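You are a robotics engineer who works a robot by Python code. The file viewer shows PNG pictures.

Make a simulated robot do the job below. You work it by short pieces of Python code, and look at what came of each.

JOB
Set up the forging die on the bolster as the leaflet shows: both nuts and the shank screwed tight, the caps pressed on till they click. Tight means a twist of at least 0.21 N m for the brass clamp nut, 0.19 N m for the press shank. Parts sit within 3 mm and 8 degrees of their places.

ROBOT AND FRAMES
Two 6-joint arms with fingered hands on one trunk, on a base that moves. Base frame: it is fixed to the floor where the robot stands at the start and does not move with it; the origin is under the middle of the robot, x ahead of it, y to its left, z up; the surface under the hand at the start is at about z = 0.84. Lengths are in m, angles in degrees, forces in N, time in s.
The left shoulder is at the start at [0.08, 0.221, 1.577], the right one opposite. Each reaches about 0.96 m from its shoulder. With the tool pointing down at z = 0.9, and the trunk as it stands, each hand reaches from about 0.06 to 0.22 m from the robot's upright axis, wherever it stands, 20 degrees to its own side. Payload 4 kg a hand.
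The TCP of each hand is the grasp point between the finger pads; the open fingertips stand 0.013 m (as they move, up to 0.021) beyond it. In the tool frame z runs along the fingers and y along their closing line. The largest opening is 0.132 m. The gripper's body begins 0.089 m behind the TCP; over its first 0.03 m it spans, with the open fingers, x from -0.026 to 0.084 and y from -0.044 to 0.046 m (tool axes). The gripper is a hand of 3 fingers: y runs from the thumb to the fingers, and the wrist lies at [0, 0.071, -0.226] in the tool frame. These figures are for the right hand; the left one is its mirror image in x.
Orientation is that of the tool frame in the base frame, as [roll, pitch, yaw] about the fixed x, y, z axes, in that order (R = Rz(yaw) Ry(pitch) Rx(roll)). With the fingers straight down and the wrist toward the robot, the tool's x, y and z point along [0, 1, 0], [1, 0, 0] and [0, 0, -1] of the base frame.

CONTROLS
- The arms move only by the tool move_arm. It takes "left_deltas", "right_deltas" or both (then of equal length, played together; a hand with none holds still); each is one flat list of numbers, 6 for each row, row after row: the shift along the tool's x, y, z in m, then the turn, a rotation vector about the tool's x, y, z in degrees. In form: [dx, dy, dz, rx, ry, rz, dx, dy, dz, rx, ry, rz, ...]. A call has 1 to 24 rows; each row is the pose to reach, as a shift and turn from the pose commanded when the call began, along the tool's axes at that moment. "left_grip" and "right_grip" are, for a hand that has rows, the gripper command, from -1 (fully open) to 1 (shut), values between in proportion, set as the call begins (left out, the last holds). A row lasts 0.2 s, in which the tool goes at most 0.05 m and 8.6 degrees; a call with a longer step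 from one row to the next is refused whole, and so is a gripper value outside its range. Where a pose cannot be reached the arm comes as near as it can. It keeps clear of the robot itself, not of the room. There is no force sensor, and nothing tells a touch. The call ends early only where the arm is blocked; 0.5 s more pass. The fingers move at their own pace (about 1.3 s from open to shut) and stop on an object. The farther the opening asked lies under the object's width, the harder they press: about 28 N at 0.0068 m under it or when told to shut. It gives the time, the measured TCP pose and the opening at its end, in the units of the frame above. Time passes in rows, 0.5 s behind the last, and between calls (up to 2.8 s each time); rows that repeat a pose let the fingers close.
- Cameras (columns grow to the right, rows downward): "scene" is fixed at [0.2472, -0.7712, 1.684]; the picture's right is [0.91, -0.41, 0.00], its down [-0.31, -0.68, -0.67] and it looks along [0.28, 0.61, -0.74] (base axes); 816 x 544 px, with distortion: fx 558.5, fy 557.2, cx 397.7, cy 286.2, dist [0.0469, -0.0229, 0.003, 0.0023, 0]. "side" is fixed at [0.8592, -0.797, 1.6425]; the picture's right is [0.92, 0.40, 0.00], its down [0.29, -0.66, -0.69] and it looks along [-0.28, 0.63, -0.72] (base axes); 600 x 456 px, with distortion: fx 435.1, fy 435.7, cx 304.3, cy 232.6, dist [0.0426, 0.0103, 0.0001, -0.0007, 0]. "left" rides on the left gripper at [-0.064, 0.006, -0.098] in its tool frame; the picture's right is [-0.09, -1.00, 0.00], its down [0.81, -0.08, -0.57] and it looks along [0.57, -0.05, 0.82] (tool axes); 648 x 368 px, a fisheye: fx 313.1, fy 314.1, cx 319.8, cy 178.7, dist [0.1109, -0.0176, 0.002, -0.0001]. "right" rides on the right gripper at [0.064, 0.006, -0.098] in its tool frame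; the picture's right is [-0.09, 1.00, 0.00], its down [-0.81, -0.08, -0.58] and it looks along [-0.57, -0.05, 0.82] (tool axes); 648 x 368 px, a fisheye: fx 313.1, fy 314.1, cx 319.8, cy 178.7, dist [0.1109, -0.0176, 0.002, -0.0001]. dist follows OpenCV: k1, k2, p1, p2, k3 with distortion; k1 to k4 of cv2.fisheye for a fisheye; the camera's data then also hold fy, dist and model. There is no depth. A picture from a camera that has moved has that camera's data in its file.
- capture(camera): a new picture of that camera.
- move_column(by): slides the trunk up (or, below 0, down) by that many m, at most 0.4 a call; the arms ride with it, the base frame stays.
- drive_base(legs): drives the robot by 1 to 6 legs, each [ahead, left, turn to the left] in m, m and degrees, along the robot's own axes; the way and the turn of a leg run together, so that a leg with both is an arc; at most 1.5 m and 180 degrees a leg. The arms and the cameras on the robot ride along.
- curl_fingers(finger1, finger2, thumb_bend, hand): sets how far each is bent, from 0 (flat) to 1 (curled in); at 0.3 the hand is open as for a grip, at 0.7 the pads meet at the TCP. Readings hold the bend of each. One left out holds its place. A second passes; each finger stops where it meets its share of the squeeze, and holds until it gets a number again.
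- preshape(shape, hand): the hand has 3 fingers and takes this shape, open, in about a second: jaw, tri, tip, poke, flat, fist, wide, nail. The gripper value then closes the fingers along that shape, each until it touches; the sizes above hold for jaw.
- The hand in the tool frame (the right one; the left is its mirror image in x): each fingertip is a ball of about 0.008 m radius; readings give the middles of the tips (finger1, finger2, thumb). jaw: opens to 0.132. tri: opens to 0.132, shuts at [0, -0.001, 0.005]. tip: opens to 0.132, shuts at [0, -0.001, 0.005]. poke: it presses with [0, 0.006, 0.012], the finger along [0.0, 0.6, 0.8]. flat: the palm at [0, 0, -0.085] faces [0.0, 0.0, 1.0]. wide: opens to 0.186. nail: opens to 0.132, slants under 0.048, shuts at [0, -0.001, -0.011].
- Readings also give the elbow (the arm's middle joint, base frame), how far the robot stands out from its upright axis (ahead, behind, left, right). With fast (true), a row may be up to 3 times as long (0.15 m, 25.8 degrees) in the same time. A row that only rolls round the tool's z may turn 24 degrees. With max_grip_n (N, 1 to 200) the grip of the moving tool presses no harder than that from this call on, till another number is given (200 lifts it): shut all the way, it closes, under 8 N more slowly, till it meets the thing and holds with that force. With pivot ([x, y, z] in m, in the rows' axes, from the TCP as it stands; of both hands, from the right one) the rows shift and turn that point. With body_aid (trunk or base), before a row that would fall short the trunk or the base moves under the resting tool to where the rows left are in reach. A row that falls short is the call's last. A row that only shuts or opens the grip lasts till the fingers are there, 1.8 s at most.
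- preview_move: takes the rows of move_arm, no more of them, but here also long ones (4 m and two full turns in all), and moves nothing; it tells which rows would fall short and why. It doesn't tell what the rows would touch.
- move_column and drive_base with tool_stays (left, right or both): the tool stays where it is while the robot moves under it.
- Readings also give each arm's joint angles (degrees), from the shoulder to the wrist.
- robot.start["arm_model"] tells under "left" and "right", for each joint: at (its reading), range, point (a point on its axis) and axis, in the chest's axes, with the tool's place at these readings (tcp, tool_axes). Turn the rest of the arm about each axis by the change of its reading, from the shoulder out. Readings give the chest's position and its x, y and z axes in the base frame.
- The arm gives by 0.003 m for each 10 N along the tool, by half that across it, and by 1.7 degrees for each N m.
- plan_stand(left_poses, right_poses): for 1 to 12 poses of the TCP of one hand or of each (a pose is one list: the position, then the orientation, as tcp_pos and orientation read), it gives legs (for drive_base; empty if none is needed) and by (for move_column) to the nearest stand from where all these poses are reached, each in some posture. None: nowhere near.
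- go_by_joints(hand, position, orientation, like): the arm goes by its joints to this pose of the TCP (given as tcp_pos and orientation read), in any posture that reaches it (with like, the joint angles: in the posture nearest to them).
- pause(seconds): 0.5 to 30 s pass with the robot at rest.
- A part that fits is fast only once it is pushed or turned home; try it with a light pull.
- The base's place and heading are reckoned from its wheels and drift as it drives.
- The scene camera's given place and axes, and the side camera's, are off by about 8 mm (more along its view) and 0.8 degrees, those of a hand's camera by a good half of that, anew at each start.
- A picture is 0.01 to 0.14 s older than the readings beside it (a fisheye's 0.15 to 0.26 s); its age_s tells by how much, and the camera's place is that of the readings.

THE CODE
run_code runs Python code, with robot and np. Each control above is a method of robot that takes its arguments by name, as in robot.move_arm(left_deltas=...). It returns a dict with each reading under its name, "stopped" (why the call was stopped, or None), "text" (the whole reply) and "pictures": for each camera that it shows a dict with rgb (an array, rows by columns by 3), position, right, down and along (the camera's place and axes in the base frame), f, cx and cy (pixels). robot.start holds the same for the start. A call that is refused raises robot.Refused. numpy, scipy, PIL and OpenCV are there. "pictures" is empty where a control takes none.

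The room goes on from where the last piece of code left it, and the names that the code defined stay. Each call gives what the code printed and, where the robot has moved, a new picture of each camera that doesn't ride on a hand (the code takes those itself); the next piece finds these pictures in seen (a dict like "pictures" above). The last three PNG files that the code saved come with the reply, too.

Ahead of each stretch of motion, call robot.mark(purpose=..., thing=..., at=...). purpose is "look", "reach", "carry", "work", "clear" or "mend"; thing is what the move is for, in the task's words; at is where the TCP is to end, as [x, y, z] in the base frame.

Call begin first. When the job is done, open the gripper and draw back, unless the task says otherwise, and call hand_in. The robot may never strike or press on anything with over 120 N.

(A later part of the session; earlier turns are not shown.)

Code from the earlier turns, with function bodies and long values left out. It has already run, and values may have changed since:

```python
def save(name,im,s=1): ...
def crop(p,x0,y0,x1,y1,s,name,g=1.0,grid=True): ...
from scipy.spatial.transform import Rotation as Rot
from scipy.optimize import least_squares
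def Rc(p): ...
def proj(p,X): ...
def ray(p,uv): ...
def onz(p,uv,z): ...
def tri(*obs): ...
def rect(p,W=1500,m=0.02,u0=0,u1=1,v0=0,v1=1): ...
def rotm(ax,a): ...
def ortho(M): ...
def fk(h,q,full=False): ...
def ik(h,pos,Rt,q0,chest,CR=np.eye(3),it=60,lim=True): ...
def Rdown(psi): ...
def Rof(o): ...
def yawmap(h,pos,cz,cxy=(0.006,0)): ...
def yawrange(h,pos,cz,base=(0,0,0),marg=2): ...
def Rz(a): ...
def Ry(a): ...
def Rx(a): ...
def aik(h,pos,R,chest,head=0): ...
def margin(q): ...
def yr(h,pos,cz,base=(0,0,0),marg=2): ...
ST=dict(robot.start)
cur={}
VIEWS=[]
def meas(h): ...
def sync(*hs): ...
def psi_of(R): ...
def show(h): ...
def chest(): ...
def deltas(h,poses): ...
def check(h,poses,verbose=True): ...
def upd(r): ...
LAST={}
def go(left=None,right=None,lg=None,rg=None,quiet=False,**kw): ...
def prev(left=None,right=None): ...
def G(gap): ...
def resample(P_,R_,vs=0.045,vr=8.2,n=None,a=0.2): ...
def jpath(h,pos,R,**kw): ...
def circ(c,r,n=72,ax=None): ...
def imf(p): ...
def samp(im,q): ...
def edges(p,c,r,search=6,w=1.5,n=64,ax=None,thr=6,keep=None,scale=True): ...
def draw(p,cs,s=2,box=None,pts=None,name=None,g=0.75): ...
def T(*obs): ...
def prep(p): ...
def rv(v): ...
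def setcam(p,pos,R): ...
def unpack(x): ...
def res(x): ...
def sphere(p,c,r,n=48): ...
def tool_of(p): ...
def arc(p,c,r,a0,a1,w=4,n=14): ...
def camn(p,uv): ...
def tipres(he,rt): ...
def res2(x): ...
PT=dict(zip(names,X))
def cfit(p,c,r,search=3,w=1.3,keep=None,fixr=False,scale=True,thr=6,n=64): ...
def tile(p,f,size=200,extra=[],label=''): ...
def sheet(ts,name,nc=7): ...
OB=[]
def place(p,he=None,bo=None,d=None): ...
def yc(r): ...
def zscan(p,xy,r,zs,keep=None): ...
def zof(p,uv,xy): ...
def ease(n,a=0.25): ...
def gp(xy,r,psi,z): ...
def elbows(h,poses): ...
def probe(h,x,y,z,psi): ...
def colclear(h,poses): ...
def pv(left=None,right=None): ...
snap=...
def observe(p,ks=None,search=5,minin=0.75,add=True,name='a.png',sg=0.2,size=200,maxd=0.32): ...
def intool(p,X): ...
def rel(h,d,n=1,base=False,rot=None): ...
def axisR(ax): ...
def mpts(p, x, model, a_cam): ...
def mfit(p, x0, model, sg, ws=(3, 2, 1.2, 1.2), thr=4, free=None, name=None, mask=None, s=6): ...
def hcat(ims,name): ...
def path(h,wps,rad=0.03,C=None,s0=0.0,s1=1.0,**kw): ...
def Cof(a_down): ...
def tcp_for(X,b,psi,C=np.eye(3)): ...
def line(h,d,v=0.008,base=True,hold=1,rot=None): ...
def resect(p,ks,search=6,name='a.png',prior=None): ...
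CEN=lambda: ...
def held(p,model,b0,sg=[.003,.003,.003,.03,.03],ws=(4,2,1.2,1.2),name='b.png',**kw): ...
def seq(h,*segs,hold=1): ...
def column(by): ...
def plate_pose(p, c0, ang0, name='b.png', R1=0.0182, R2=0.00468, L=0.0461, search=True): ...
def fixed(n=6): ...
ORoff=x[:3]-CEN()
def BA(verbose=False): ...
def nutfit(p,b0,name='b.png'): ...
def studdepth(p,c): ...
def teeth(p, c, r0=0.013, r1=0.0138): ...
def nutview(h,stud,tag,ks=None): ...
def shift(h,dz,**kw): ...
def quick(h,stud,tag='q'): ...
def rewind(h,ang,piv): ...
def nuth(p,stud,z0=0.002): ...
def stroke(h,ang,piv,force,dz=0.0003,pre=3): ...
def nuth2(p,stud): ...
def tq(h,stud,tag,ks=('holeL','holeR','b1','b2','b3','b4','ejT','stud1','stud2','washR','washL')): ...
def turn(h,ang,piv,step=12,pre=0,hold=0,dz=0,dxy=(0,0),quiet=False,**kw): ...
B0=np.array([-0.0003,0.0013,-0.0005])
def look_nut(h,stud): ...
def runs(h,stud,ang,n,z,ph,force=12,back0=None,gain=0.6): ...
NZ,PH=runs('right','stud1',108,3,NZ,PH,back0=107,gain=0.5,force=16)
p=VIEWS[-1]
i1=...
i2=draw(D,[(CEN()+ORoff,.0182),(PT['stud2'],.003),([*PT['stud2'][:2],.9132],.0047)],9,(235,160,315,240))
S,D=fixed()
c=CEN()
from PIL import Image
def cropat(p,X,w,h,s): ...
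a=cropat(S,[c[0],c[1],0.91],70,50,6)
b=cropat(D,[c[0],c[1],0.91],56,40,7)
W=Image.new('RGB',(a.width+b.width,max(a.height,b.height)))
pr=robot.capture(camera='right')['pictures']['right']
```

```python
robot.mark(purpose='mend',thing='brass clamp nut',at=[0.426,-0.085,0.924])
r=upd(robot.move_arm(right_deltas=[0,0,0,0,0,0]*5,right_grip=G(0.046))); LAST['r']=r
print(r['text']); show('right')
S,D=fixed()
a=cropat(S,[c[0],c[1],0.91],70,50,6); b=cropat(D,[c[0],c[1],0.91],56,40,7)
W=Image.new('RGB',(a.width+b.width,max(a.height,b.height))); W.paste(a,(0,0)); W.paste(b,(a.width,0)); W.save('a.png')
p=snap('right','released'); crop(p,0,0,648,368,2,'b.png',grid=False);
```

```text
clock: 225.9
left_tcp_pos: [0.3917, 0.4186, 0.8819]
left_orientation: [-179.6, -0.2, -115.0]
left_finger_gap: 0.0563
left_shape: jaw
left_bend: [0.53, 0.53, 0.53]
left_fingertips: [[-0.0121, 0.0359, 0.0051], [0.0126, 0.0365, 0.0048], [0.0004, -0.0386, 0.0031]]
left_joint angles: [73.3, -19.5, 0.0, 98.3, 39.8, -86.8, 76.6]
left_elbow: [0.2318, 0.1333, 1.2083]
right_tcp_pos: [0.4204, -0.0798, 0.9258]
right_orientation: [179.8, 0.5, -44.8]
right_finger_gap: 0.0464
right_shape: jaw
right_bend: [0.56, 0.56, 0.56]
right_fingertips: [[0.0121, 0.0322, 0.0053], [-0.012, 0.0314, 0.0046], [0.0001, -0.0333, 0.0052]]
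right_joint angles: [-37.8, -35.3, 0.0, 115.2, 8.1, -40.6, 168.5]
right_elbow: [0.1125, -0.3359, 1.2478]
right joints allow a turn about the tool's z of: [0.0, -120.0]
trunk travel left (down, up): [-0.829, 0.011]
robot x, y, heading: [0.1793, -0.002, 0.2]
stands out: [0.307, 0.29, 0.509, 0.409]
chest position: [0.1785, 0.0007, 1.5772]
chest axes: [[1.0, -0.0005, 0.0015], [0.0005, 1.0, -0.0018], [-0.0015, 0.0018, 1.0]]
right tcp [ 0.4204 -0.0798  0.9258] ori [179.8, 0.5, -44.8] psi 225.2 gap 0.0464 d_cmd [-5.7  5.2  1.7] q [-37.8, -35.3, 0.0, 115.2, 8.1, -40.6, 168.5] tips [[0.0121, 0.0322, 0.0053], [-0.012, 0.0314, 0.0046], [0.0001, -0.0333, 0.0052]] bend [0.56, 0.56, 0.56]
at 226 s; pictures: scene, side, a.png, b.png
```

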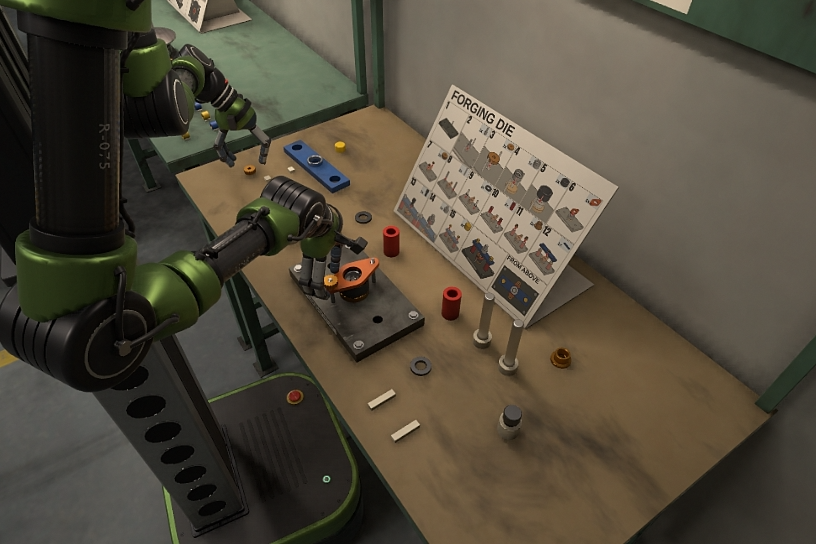

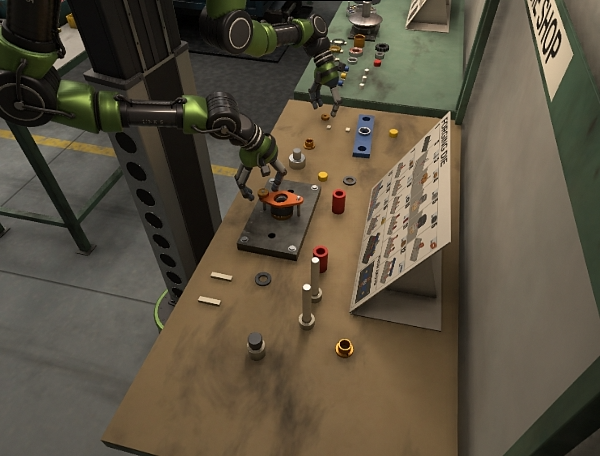

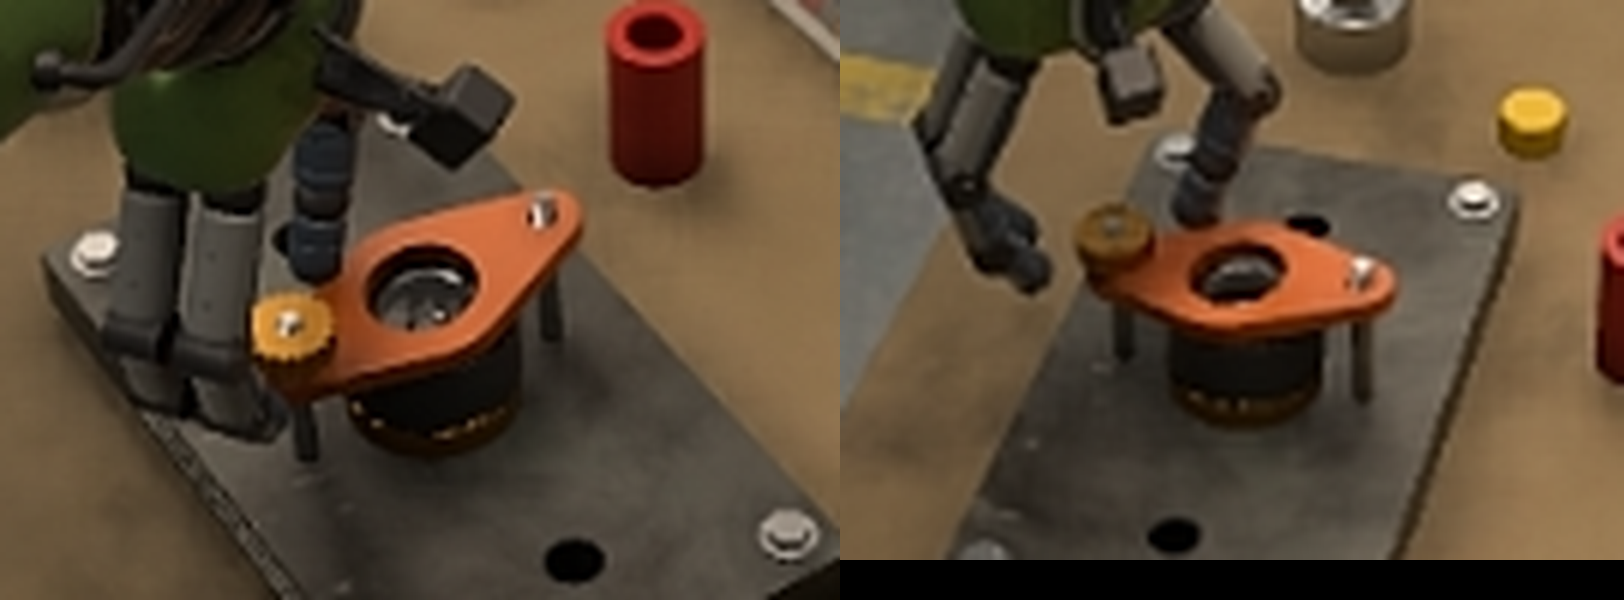

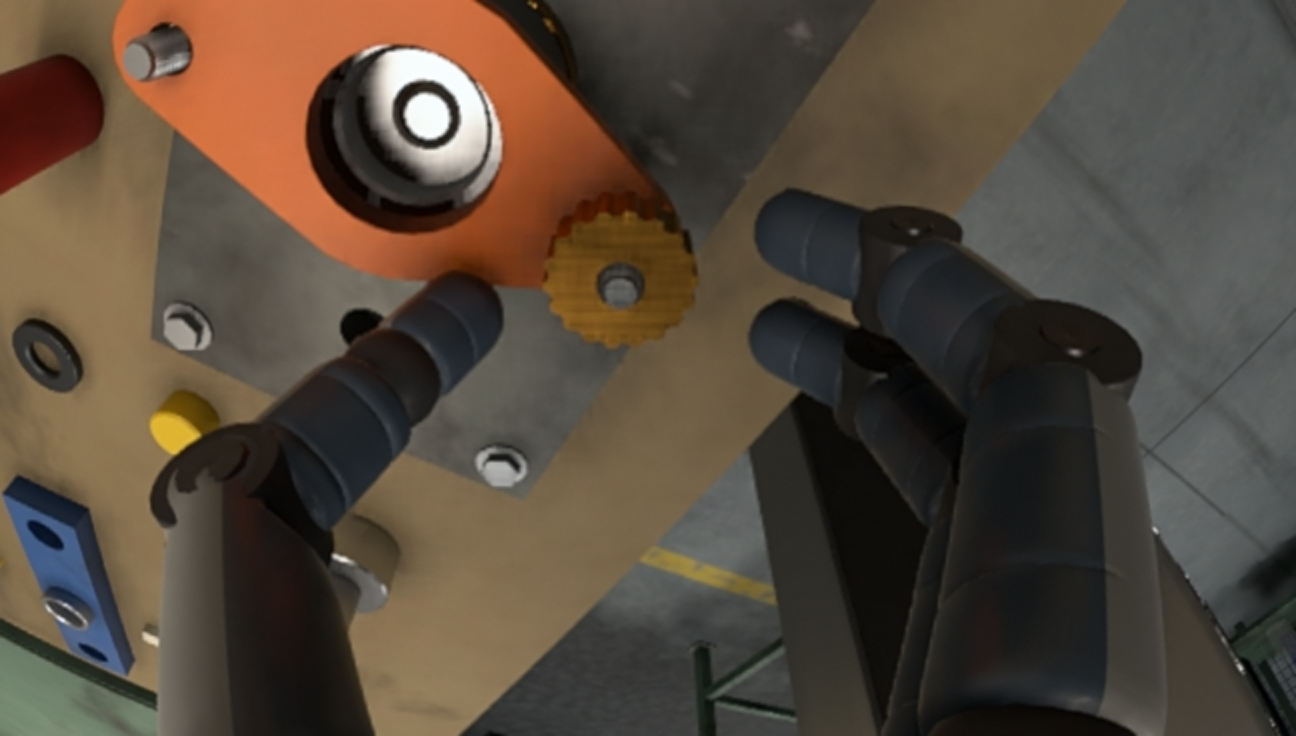

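```python
p=VIEWS[-1]
p['sg']=[.005]*3+[.003,.003,.01]
observe(p,['stud1','stud2','washL','b1','b2','b3','b4','cap1','ejT'],search=9,minin=0.6); BA()
print('d',p['d'], 't',p['t'],'tm',p['tm'],'psi true',psi_of(p['Rt']))
x,pp=plate_pose(p,np.r_[CEN()[:2],0.9155],9.35,name='b.png')
z,c0=nuth2(p,'stud1'); print(z,c0,intool(p,c0+[0,0,z]))
print({k:np.round(v,4) for k,v in PT.items()})
```

```text
stud1 off [-0.35  0.3 ] dia 6.04 inl 0.84
  stud2 off [-0.04  0.41] dia 5.94 inl 1.00
  b3 off [-0.52  0.39] dia 18.53 inl 0.80
  b4 off [-0.17  0.85] dia 18.81 inl 0.80
  cap1 off [-0.75  0.95] dia 27.90 inl 0.61
  ejT off [0.47 0.87] dia 9.95 inl 1.00
rms 0.4802758939191037 HE [ 7.5   2.59 10.88 -0.04 -0.47  0.45] [-4.05  2.01 -1.29  0.06 -0.38  0.11] sd [0.31 0.2  0.43 0.05 0.06 0.05 0.26 0.19 0.45 0.04 0.05 0.05]
d [-0.0001 -0.0002 -0.0003 -0.0006 -0.0013 -0.0024] t [ 0.42   -0.0806  0.9259] tm [ 0.4201 -0.0804  0.9262] psi true 225.10327371382826
plate c [ 0.4703 -0.0782  0.9204] tilt [-3.89  6.74] head 8.96 inl 76/95 in tool [ 33.97 -37.22   5.19]
   bore far -2.35 near -3.72 outline -3.42-0.003715701129122332 [ 0.4259 -0.0842  0.9301] [ 0.0067 -0.0016 -0.0005]
{'disk': array([ 0.8864, -0.3911,  0.8524]), 'ring': array([ 0.5394, -0.5367,  0.8683]), 'die': array([ 0.6714, -0.4664,  0.868 ]), 'punch': array([ 0.5933, -0.4418,  0.896 ]), 'nutR': array([ 0.4592, -0.4191,  0.8552]), 'pil1': array([ 0.6456, -0.2706,  0.9682]), 'pil2': array([ 0.6571, -0.3396,  0.9682]), 'sprR': array([ 0.6252, -0.1882,  0.9005]), 'washR': array([ 0.519 , -0.2734,  0.8468]), 'bushR': array([ 0.7513, -0.3653,  0.8624]), 'holeR': array([ 0.4856, -0.1605,  0.8663]), 'b1': array([ 0.4312, -0.1991,  0.867 ]), 'b2': array([ 0.5497, -0.1802,  0.8682]), 'shank': array([0.4113, 0.1535, 0.8923]), 'bushL': array([0.4075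, 0.2533, 0.8624]), 'nutL': array([0.3944, 0.4182, 0.8553]), 'blk': array([0.426 , 0.3724, 0.8488]), 'ej': array([0.4708, 0.3318, 0.8913]), 'cap1': array([0.5059, 0.1231, 0.8562]), 'cap2': array([0.631 , 0.4178, 0.8563]), 'washL': array([0.5815, 0.1424, 0.8466]), 'sprL': array([0.5935, 0.0158, 0.9004]), 'plh': array([0.5685, 0.2868, 0.8574]), 'holeL': array([0.4579, 0.0071, 0.8664]), 'holeC': array([ 0.4718, -0.0767,  0.8664]), 'stud1': array([ 0.426 , -0.0842,  0.9301]), 'stud2': array([ 0.517 , -0.0692,  0.93  ]), 'b3': array([0.394 , 0.0267, 0.8685]), 'b4': array([0.512 , 0.0462, 0.8682]), 'orC': array([0.7644, 0.3442, 0.8489]), 'ejtop': array([ 0.4726, -0.0772,  0.897 ]), 'or1': array([0.751 , 0.3   , 0.8489]), 'or2': array([0.7779, 0.3884, 0.8489]), 'orP': array([ 0.4718, -0.0768,  0.9141]), 'ejT': array([ 0.4721, -0.0769,  0.8964])}
at 226 s; pictures: a.png, b.png
```

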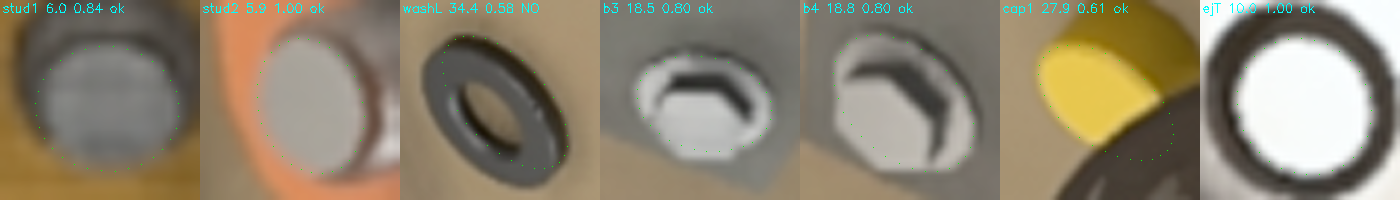

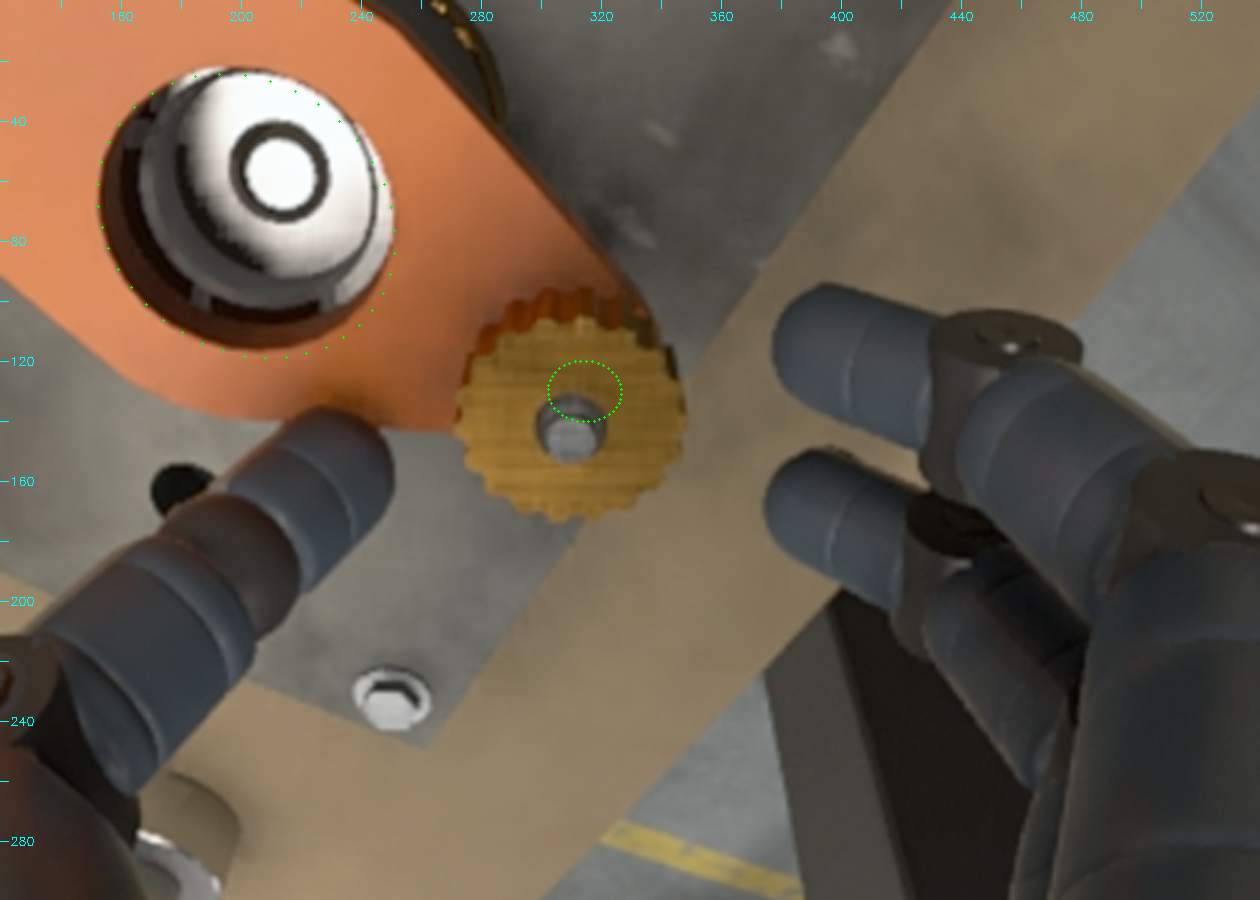

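```python
for v in VIEWS[-28:]: print(v['id'],v['h'],v['tag'],np.round(v.get('d',np.zeros(6))*[1000,1000,1000,57.3,57.3,57.3],2),[o[1] for o in OB if o[0]==v['id']])
```

```text
45 left nutLpre [0. 0. 0. 0. 0. 0.] []
46 right nuthover2 [ 0.48 -0.68  0.16 -0.   -0.01  0.01] ['holeR', 'b2', 'ejT']
47 right nuton [ 0.9   0.17  0.17  0.01 -0.   -0.03] ['holeR', 'b2', 'ejT', 'washR']
48 right nuton2 [ 0.75 -0.23 -0.11  0.03 -0.01  0.  ] ['holeR', 'b2', 'ejT', 'washR']
49 right nuton3 [ 0.32 -0.5  -1.08  0.02 -0.01  0.04] ['holeR', 'b2', 'ejT']
50 right n1s1 [-0.36 -0.02 -0.1   0.08  0.04  0.26] ['holeL', 'b3', 'b4', 'ejT', 'orP', 'stud2']
51 right n1open [ 0.22 -0.38 -0.2  -0.06  0.02 -1.1 ] []
52 right q [0. 0. 0. 0. 0. 0.] []
53 right q [0. 0. 0. 0. 0. 0.] []
54 right q [0. 0. 0. 0. 0. 0.] []
55 right q [0. 0. 0. 0. 0. 0.] []
56 right q [0. 0. 0. 0. 0. 0.] []
57 right q [0. 0. 0. 0. 0. 0.] []
58 right q [0. 0. 0. 0. 0. 0.] []
59 right q [0. 0. 0. 0. 0. 0.] []
60 right q [0. 0. 0. 0. 0. 0.] []
61 right q [0. 0. 0. 0. 0. 0.] []
62 right t0 [-0.07  0.08  0.38  0.04  0.02 -0.01] ['holeR', 'b3', 'ejT']
63 right t1 [ 0.12  0.93 -1.35 -0.07  0.05  0.99] ['holeL', 'b1', 'b4', 'ejT']
64 right t2 [0.48 0.54 0.11 0.13 0.05 0.01] ['holeL', 'b4', 'ejT', 'stud2']
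65 right q [0. 0. 0. 0. 0. 0.] []
66 right q [0. 0. 0. 0. 0. 0.] []
67 right q [0. 0. 0. 0. 0. 0.] []
68 right q [0. 0. 0. 0. 0. 0.] []
69 right q [0. 0. 0. 0. 0. 0.] []
70 right q [0. 0. 0. 0. 0. 0.] []
71 right q [0. 0. 0. 0. 0. 0.] []
72 right released [-0.05 -0.23 -0.33 -0.04 -0.08 -0.14] ['stud1', 'stud2', 'b3', 'b4', 'cap1', 'ejT']
at 226 s; pictures: none, as the robot has not moved
```

```python
OB[:]=[o for o in OB if not(o[0]==72 and o[1] in('cap1','stud1'))]; BA()
p=VIEWS[72]
def plate2(p,x0,name='b.png',R1=.0182,R2=.00468,L=.0461,use=(0,1),box=(40,0,400,220),srch=4):
    def pts(x):
        R=axisR([x[3],x[4],1]); u=np.array([np.cos(x[5]),np.sin(x[5]),0]); u=u-R[:,2]*(u@R[:,2]); u/=np.linalg.norm(u); return [(x[:3],R1,R),(x[:3]+L*u,R2,R),(x[:3]-L*u,R2,R)]
    x=np.array(x0,float); x0=x.copy()
    for it in range(2):
        P_=pts(x); E=[edges(p,*P_[i][:2],(srch if it==0 else 0),1.3,n=48,ax=P_[i][2],scale=False) for i in use]
        def f(y):
            out=[]; P_=pts(y)
            for i,e in zip(use,E):
                c,r,R=P_[i]
                if e is None or len(e)<8: continue
                v=ray(p,e); t=((c-p['position'])@R[:,2])/(v@R[:,2]); X=p['position']+v*t[:,None]
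                out.append((np.linalg.norm(X-c,axis=1)-r)/t*313/0.4)
            return np.r_[np.concatenate(out),(y[:2]-CEN()[:2])/.0003,(y-x0)[2:]/[.005,.2,.03,.02]]
        x=least_squares(f,x,loss='soft_l1',x_scale=[.001]*3+[.02]*3).x; x=least_squares(f,x,loss='cauchy',x_scale=[.001]*3+[.02]*3).x
    rr=f(x)[:-6]*.4; P_=pts(x); print('plate c',x[:3],'tilt',np.round(np.degrees(x[3:5]),2),'head %.2f'%np.degrees(x[5]),'inl %d/%d'%((np.abs(rr)<.6).sum(),len(rr)),'far',P_[1][0],'near',P_[2][0])
    if name: draw(p,P_,4,box,name=name)
    return x
x=plate2(p,[*CEN()[:2],0.9155,-0.08,-0.013,np.radians(9.35)])
x=plate2(p,x)
print(PT['stud1'],PT['stud2'],PT['orP'])
```

```text
rms 0.4658638192152756 HE [ 7.52  2.57 10.9  -0.05 -0.47  0.44] [-4.11  2.   -1.3   0.06 -0.35  0.1 ] sd [0.31 0.2  0.43 0.05 0.06 0.05 0.27 0.2  0.45 0.05 0.05 0.05]
plate c [ 0.4707 -0.0773  0.9167] tilt [-7.8  0.6] head 8.10 inl 70/83 far [ 0.516  -0.0707  0.9228] near [ 0.4255 -0.0839  0.9106]
plate c [ 0.4707 -0.0774  0.9167] tilt [-7.74  0.43] head 8.22 inl 76/83 far [ 0.5159 -0.0707  0.9227] near [ 0.4255 -0.084   0.9106]
[ 0.4262 -0.0842  0.9302] [ 0.517  -0.0692  0.9301] [ 0.4718 -0.0768  0.914 ]
at 226 s; pictures: b.png
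```

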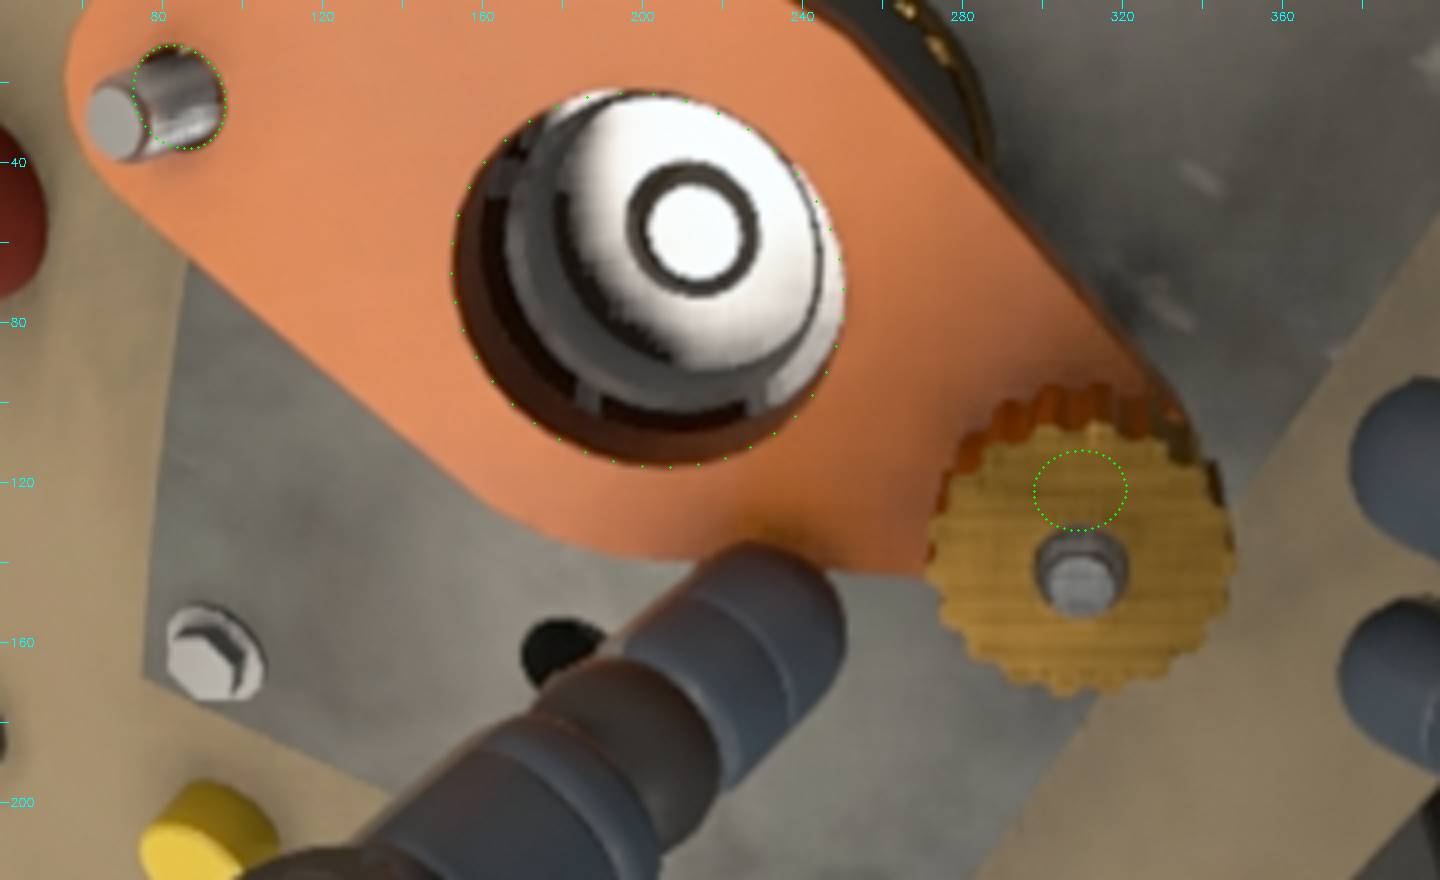

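```python
ims=[]
for i in range(64,73):
    v=VIEWS[i]
    try:
        z,c0=nuth2(v,'stud1'); ph=teeth(v,c0+[0,0,z])[1]; print(' view',i,'h %.2f'%(z*1000),'phase %.1f'%ph,'psi %.1f'%psi_of(v['Rt']),np.round(intool(v,c0+[0,0,z])*1000,1),v['tips'][:,1:].ravel())
    except Exception as e: print(e)
    im=draw(v,[(np.r_[PT['stud2'][:2],0.9136],.00468),(np.r_[CEN()[:2],0.9136],.0182)],2,(40,0,380,200)); ims.append(im)
save('a.png',np.vstack([np.hstack(ims[0:3]),np.hstack(ims[3:6]),np.hstack(ims[6:9])]))
```

```text
bore far -1.17 near -1.07 outline -0.96 view 64 h -1.07 phase 16.2 psi 230.4 [-2.6  1.9 -1.1] [ 0.0134  0.0038  0.0184  0.006  -0.0156  0.003 ]
   bore far -1.39 near -1.31 outline -1.30 view 65 h -1.31 phase 13.7 psi 224.9 [ 0.3  1.5 -0.2] [ 0.0166  0.0046  0.0166  0.005  -0.0176  0.0027]
   bore far -1.69 near -1.71 outline -1.71 view 66 h -1.71 phase 8.7 psi 225.2 [ 0.4  1.2 -0.8] [ 0.0154  0.0044  0.0167  0.0046 -0.0177  0.0039]
   bore far -1.83 near -2.25 outline -1.87 view 67 h -2.25 phase 4.5 psi 225.0 [-0.5  0.5  0.8] [ 0.0143  0.0049  0.0147  0.0057 -0.0169  0.0034]
   bore far -2.03 near -2.79 outline -2.34 view 68 h -2.79 phase 18.8 psi 225.2 [-0.8  2.   0.5] [ 0.0173  0.0032  0.0182  0.0056 -0.0177  0.004 ]
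   bore far -2.05 near -3.14 outline -2.77 view 69 h -3.14 phase 10.7 psi 224.1 [-0.8  1.5  0.7] [ 0.0166  0.0039  0.0168  0.0054 -0.018   0.0027]
   bore far -1.72 near -3.77 outline -4.54 view 70 h -3.77 phase 13.1 psi 224.1 [3.  7.8 3.4] [ 0.0271  0.003  -0.0055 -0.001  -0.0106  0.0045]
   bore far -2.45 near -3.72 outline -3.48 view 71 h -3.72 phase 2.0 psi 225.0 [12.1  4.1 -1.2] [ 0.0239  0.0037 -0.004   0.0006 -0.011   0.0053]
   bore far -2.34 near -3.83 outline -3.37 view 72 h -3.83 phase 1.3 psi 225.0 [ 6.3 -1.7  0.3] [ 0.0322  0.0053  0.0314  0.0046 -0.0333  0.0052]
at 226 s; pictures: none, as the robot has not moved
```

View a.png

```text
The path a.png is not an absolute path, it should start with `/`. Maybe you meant /a.png?
```

```python
import os; print(os.getcwd(), os.listdir('.'))
Image.fromarray(np.vstack([np.hstack(ims[0:3]),np.hstack(ims[3:6]),np.hstack(ims[6:9])])).save('d.png')
```

```text
/workdir/runs/start0 ['now.json', '.link', 'r.png', '.new', 'a.png', '.mark', 'c.png', 's.png', '.shown', 'l.png', 'printed.txt', 'pics', 'b.png']
at 226 s; pictures: none, as the robot has not moved
```

View /workdir/runs/start0/d.png

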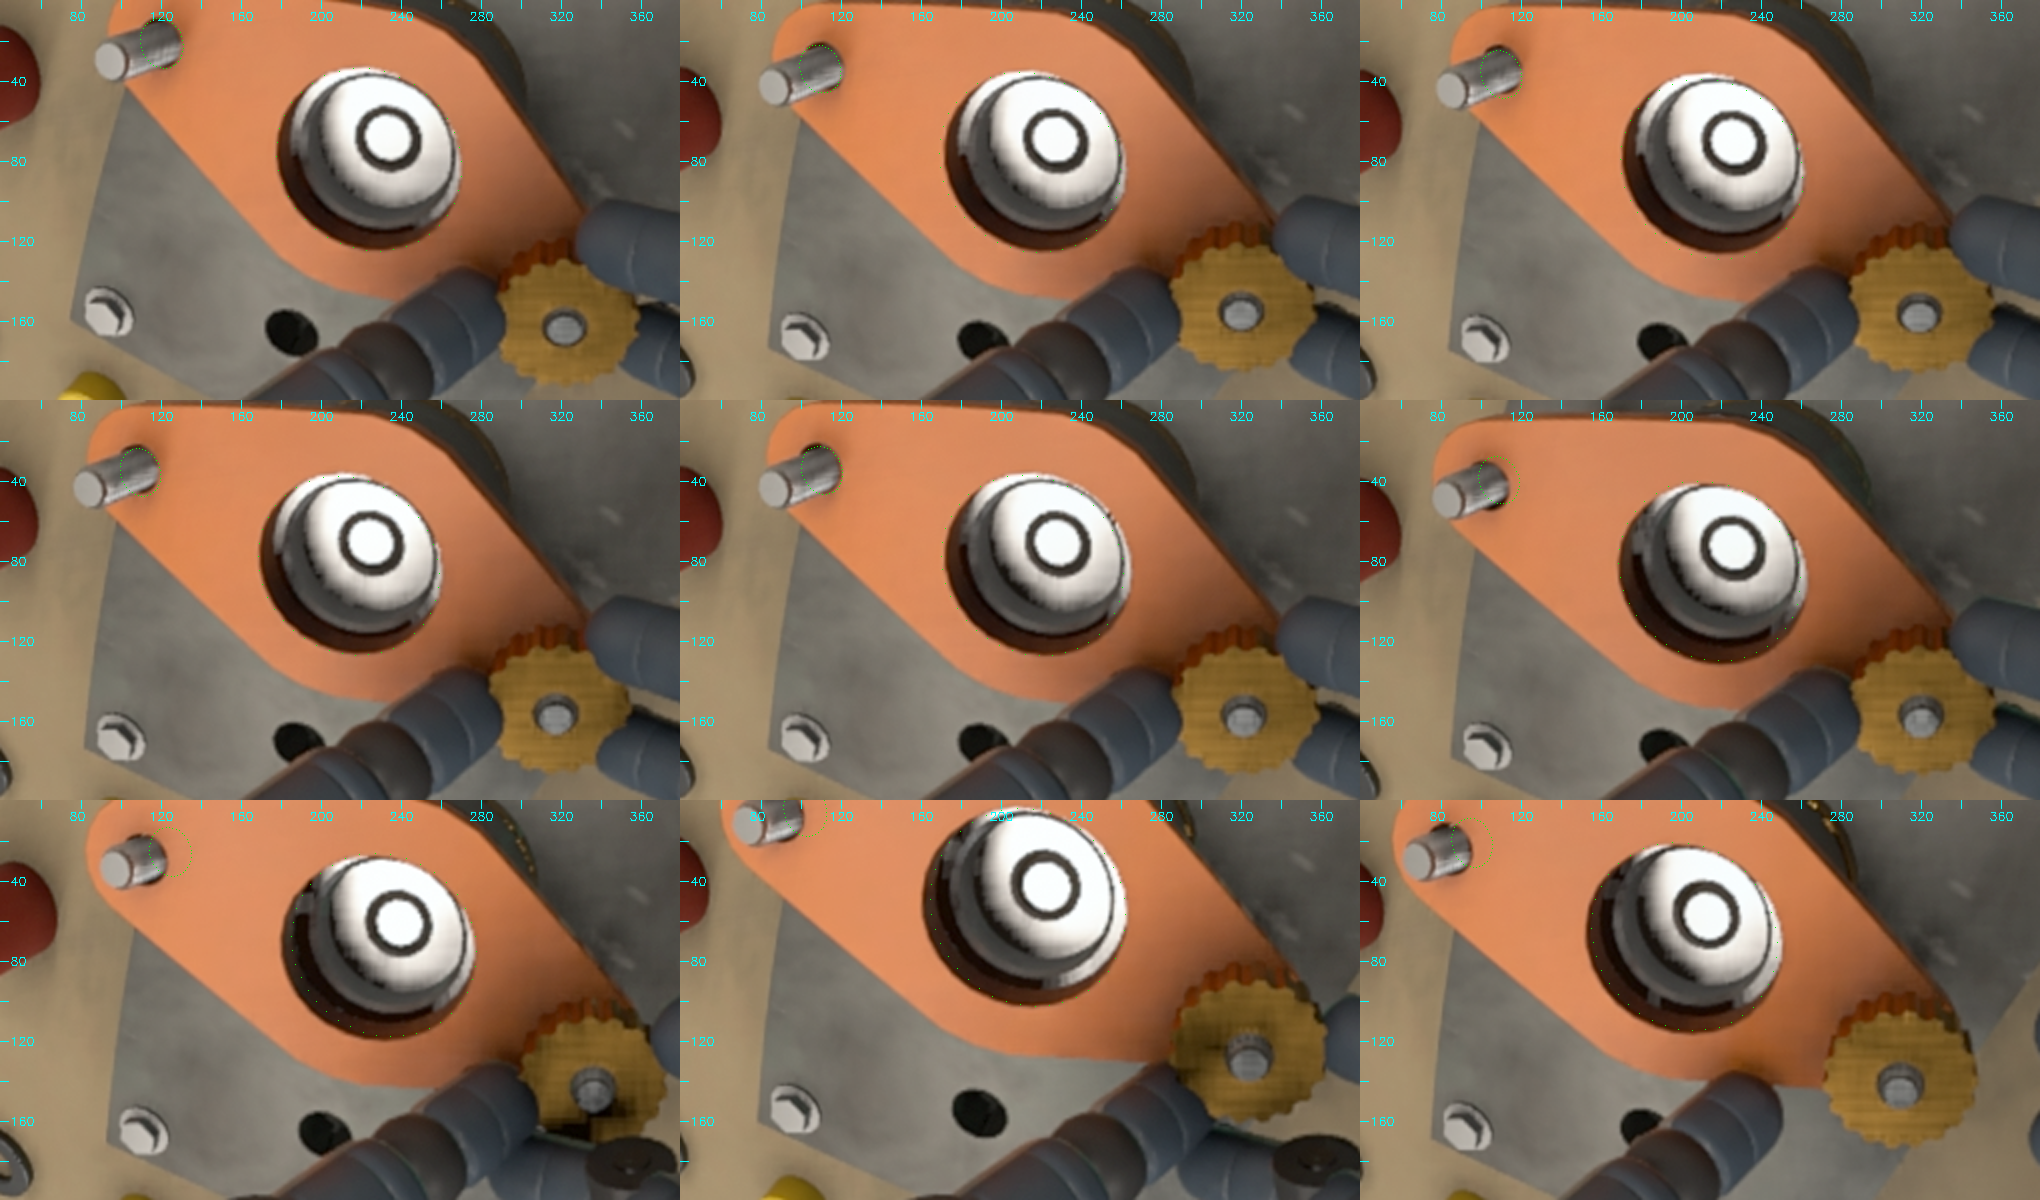

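```python
p=VIEWS[72]
print('true',p['t'],np.round(Rot.from_matrix(p['Rt']@Rdown(psi_of(p['Rt'])).T).as_rotvec(degrees=True),2),'read',np.round(Rot.from_matrix(p['Rm']@Rdown(psi_of(p['Rt'])).T).as_rotvec(degrees=True),2))
for i in (62,64,65,66,67,68,69,70,71):
    v=VIEWS[i]; print(i,np.round((v['t']-v['cmd'][0])*1000,1),np.round(Rot.from_matrix(v['Rt']@v['cmd'][1].T).as_rotvec(degrees=True),2), np.round(v['cmd'][0],4))
print(ST['robot x, y, heading'],ST['chest position'])
```

```text
true [ 0.4195 -0.081   0.9267] [ 0.07  0.26 -0.  ] read [0.27 0.43 0.24]
62 [ 1.4 -0.1 -0.4] [-0.05  0.24  0.14] [ 0.4263 -0.0814  0.9285]
64 [ 1.8 -1.5 -0.5] [0.06 0.1  0.37] [ 0.4276 -0.0828  0.9285]
65 [ 0.1 -1.2  0.4] [-0.    0.11 -0.09] [ 0.4258 -0.0821  0.9283]
66 [ 1.  -1.5 -0.1] [0.08 0.08 0.18] [ 0.4261 -0.0826  0.9279]
67 [-0.5 -1.3  1.1] [ 0.19 -0.05  0.03] [ 0.4266 -0.0829  0.9276]
68 [-0.1 -1.1  1. ] [0.37 0.11 0.19] [ 0.4269 -0.0824  0.9269]
69 [ 0.2 -1.3  1.5] [0.1  0.04 0.13] [ 0.4266 -0.0825  0.9263]
70 [3.2 6.  4.3] [ 0.6  -0.    0.11] [ 0.4263 -0.0824  0.9256]
71 [-5.3 11.8  1.5] [1.21 0.86 1.  ] [ 0.4261 -0.085   0.9241]
[0.1793, -0.002, 0.2] [0.1785, 0.0007, 1.5772]
at 226 s; pictures: none, as the robot has not moved
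```

```python
cur['right']=(np.array([0.4199,-0.0800,0.9260]),rv(np.radians([0.1,0.25,0]))@Rdown(225.0))
Bn=np.array([-0.0003,0.0013,0.0007])
b=np.array([0.0064,-0.0017,0.0003])
R0=cur['right'][1]; tgt=cur['right'][0]+R0@(b-Bn); print(tgt)
robot.mark(purpose='mend',thing='brass clamp nut',at=[float(v) for v in tgt])
ps=path('right',[(*tgt,225.5)],vs=0.004); ps+=[ps[-1]]
go(right=ps,rg=G(0.040))
z,ph=look_nut('right','stud1'); save('a.png',look_nut.im)
```

```text
[ 0.4268 -0.0826  0.9264]
right tcp [ 0.4232 -0.0809  0.9267] ori [-179.8, 0.8, -43.4] psi 226.6 gap 0.0397 d_cmd [-3.6  1.7  0.3] q [-35.5, -35.0, 0.0, 115.0, 12.1, -41.2, 162.9] tips [[0.0123, 0.0279, 0.0052], [-0.0114, 0.0279, 0.005], [-0.0007, -0.0309, 0.0055]] bend [0.58, 0.58, 0.58]
   bore far -2.27 near -3.84 outline -3.11  h -3.84 phase 1.6 in tool [5.2 0.3 0.5] psi read-cmd 1.10 tips y [0.0279, 0.0279, -0.0309] t 227.4
at 227 s; pictures: scene, side, a.png
```

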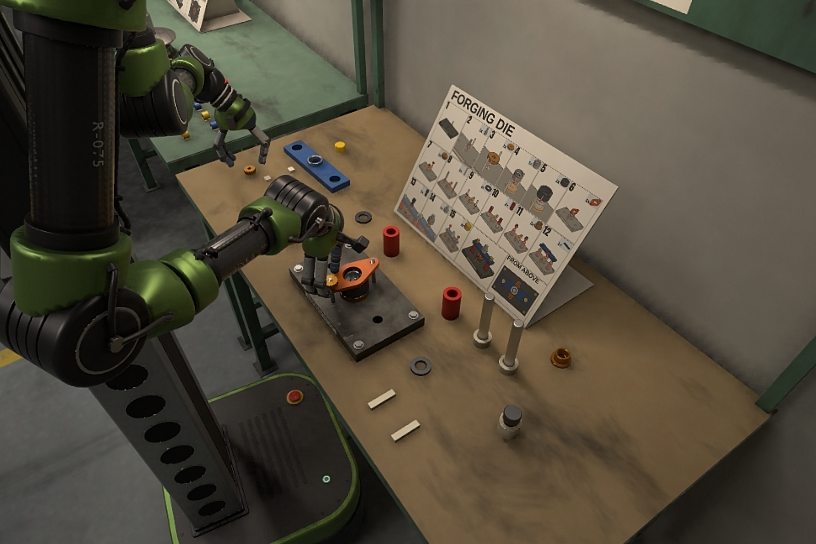

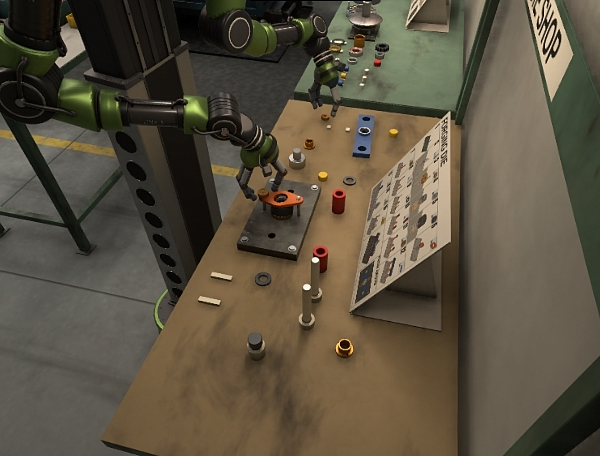

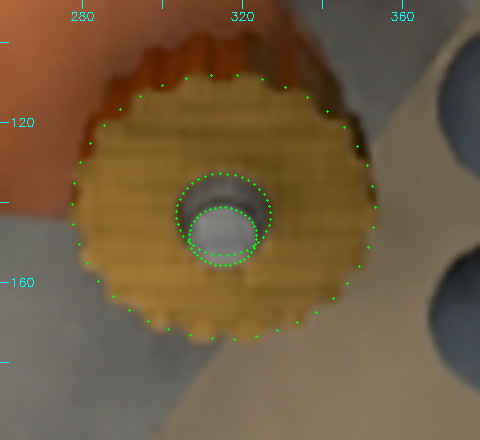

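```python
r=robot.capture(camera='right'); print(r['text']); upd(r)
p=snap('right','chk'); p['sg']=[.003]*3+[.003,.003,.01]
observe(p,['stud2','b3','b4','ejT','holeL'],search=9,minin=0.7); BA()
z,c0=nuth2(p,'stud1'); print(z,c0,intool(p,c0+[0,0,z]),p['t'],p['tm'],psi_of(p['Rt']))
crop(p,0,0,648,368,2,'b.png',grid=False);
S,D=fixed()
a=cropat(S,[0.44,-0.08,0.92],45,35,8); b=cropat(D,[0.44,-0.08,0.92],36,28,10)
W=Image.new('RGB',(a.width+b.width,max(a.height,b.height))); W.paste(a,(0,0)); W.paste(b,(a.width,0)); W.save('c.png')
```

```text
taken
  stud2 off [0.92 0.25] dia 5.97 inl 1.00
  b3 off [0.13 0.55] dia 18.85 inl 0.78
  b4 off [0.57 0.67] dia 18.77 inl 0.80
  ejT off [1.08 0.47] dia 9.95 inl 1.00
rms 0.46887485409931196 HE [ 7.53  2.56 10.9  -0.05 -0.48  0.45] [-4.12  2.01 -1.29  0.06 -0.35  0.1 ] sd [0.31 0.2  0.43 0.05 0.06 0.05 0.26 0.2  0.45 0.05 0.05 0.05]
   bore far -2.30 near -3.84 outline -3.18-0.0038413224666199296 [ 0.4252 -0.0843  0.9301] [0.0052 0.0003 0.0005] [ 0.4217 -0.0805  0.9268] [ 0.4228 -0.0804  0.9269] 226.4059276650634
at 227 s; pictures: a.png, b.png, c.png
```

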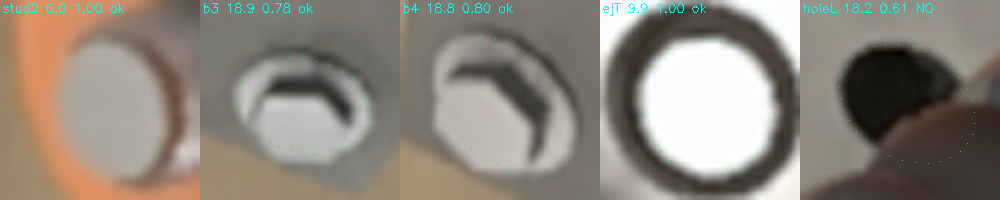

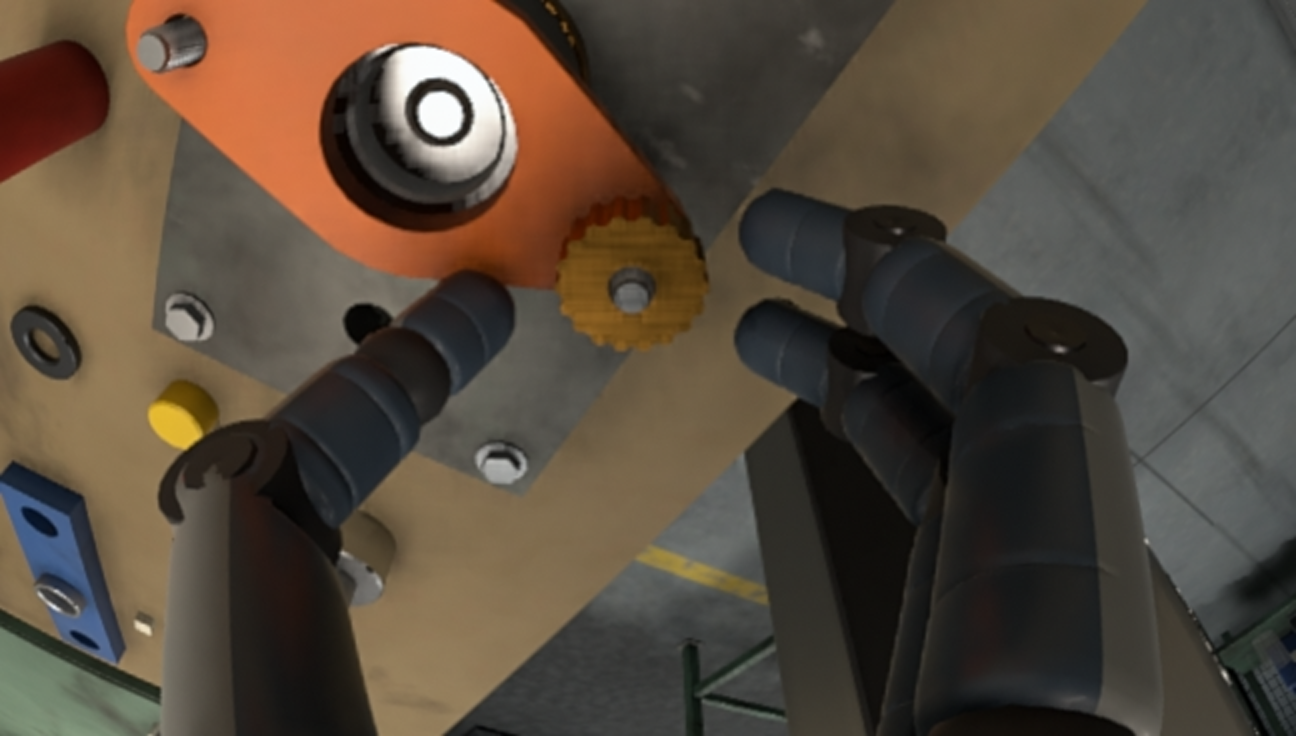

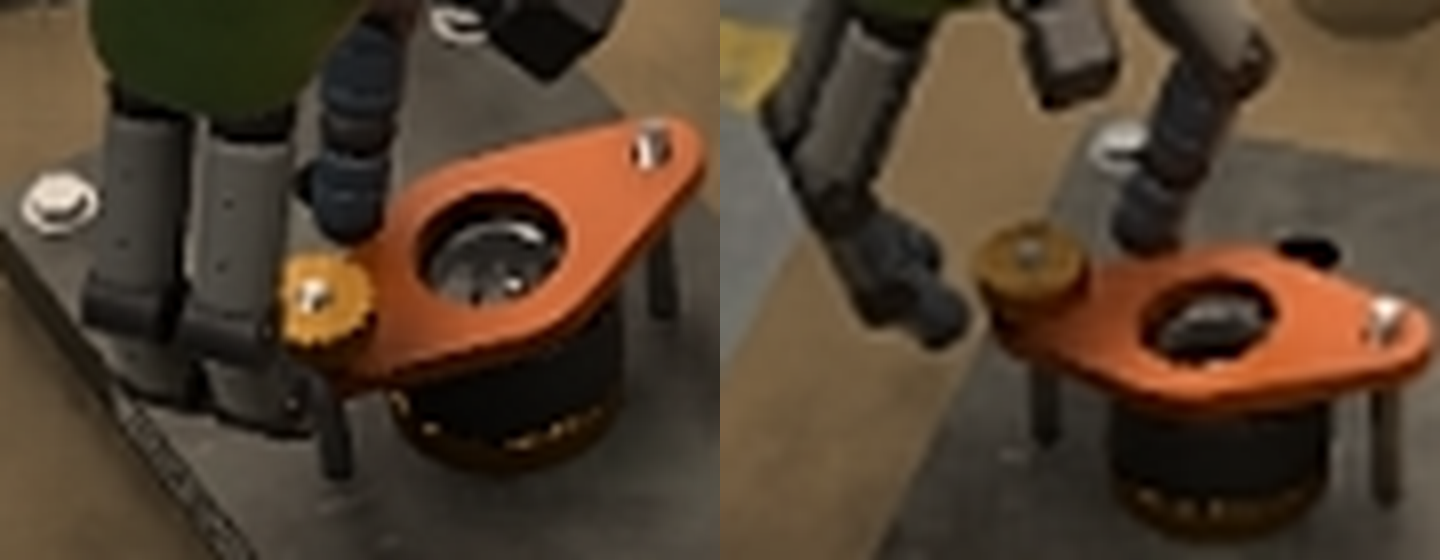

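```python
print(LAST['r']['text']); print(robot.start['chest axes'],robot.start['chest position'])
```

```text
clock: 227.4
left_tcp_pos: [0.3912, 0.4198, 0.8816]
left_orientation: [-179.5, -0.2, -115.0]
left_finger_gap: 0.0563
left_shape: jaw
left_bend: [0.53, 0.53, 0.53]
left_fingertips: [[-0.0121, 0.0359, 0.0051], [0.0126, 0.0365, 0.0048], [0.0004, -0.0386, 0.0031]]
left_joint angles: [73.2, -19.6, 0.0, 98.5, 39.8, -86.7, 76.7]
left_elbow: [0.2342, 0.133, 1.2127]
right_tcp_pos: [0.4232, -0.0809, 0.9267]
right_orientation: [-179.8, 0.8, -43.4]
right_finger_gap: 0.0397
right_shape: jaw
right_bend: [0.58, 0.58, 0.58]
right_fingertips: [[0.0123, 0.0279, 0.0052], [-0.0114, 0.0279, 0.005], [-0.0007, -0.0309, 0.0055]]
right_joint angles: [-35.5, -35.0, 0.0, 115.0, 12.1, -41.2, 162.9]
right_elbow: [0.1113, -0.3298, 1.2486]
right joints allow a turn about the tool's z of: [0.0, -110.0]
trunk travel left (down, up): [-0.829, 0.011]
robot x, y, heading: [0.1792, -0.0021, 0.2]
stands out: [0.311, 0.29, 0.51, 0.399]
chest position: [0.1761, 0.0042, 1.5767]
chest axes: [[1.0, -0.0005, 0.0026], [0.0005, 1.0, -0.0034], [-0.0026, 0.0034, 1.0]]
[[1.0, 0.0, -0.0039], [0.0, 1.0, -0.0003], [0.0039, 0.0003, 1.0]] [0.006, -0.0001, 1.5772]
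at 227 s; pictures: none, as the robot has not moved
```

```python
robot.mark(purpose='mend',thing='brass clamp nut',at=[0.425,-0.083,0.932])
ps=line('right',[-0.005,0,-0.006],v=0.004,base=False,hold=2)
go(right=ps); print(LAST['r']['text'])
z,ph=look_nut('right','stud1'); save('a.png',look_nut.im)
p=VIEWS[-1]; crop(p,0,0,648,368,2,'b.png',grid=False); print(cur['right'][0])
```

```text
right tcp [ 0.4293 -0.0851  0.9307] ori [-179.9, -0.3, -45.4] psi 224.6 gap 0.0397 d_cmd [ 6.1 -6.  -1.7] q [-37.2, -35.1, 0.0, 116.0, 6.9, -41.3, 168.9] tips [[0.0123, 0.0279, 0.0052], [-0.0114, 0.0279, 0.005], [-0.0001, -0.0285, 0.0039]] bend [0.58, 0.58, 0.58]
clock: 229.0
left_tcp_pos: [0.3952, 0.4175, 0.8816]
left_orientation: [-179.7, -0.1, -114.9]
left_finger_gap: 0.0563
left_shape: jaw
left_bend: [0.53, 0.53, 0.53]
left_fingertips: [[-0.0121, 0.0359, 0.0051], [0.0126, 0.0365, 0.0048], [0.0004, -0.0386, 0.0031]]
left_joint angles: [73.3, -19.5, 0.0, 98.4, 39.8, -86.8, 76.6]
left_elbow: [0.2333, 0.1338, 1.2076]
right_tcp_pos: [0.4293, -0.0851, 0.9307]
right_orientation: [-179.9, -0.3, -45.4]
right_finger_gap: 0.0397
right_shape: jaw
right_bend: [0.58, 0.58, 0.58]
right_fingertips: [[0.0123, 0.0279, 0.0052], [-0.0114, 0.0279, 0.005], [-0.0001, -0.0285, 0.0039]]
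right_joint angles: [-37.2, -35.1, 0.0, 116.0, 6.9, -41.3, 168.9]
right_elbow: [0.1122, -0.3346, 1.2474]
right joints allow a turn about the tool's z of: [0.0, -110.0]
trunk travel left (down, up): [-0.829, 0.011]
robot x, y, heading: [0.1795, -0.0024, 0.2]
stands out: [0.313, 0.29, 0.508, 0.409]
chest position: [0.1804, 0.0001, 1.5768]
chest axes: [[1.0, -0.0007, -0.0001], [0.0007, 1.0, -0.0003], [0.0001, 0.0003, 1.0]]
   bore far -2.17 near -3.73 outline -3.30  h -3.73 phase 1.7 in tool [-3.9  1.1  4.4] psi read-cmd -0.90 tips y [0.0279, 0.0279, -0.0285] t 229.0
[ 0.4232 -0.0791  0.9324]
at 229 s; pictures: scene, side, a.png, b.png
```

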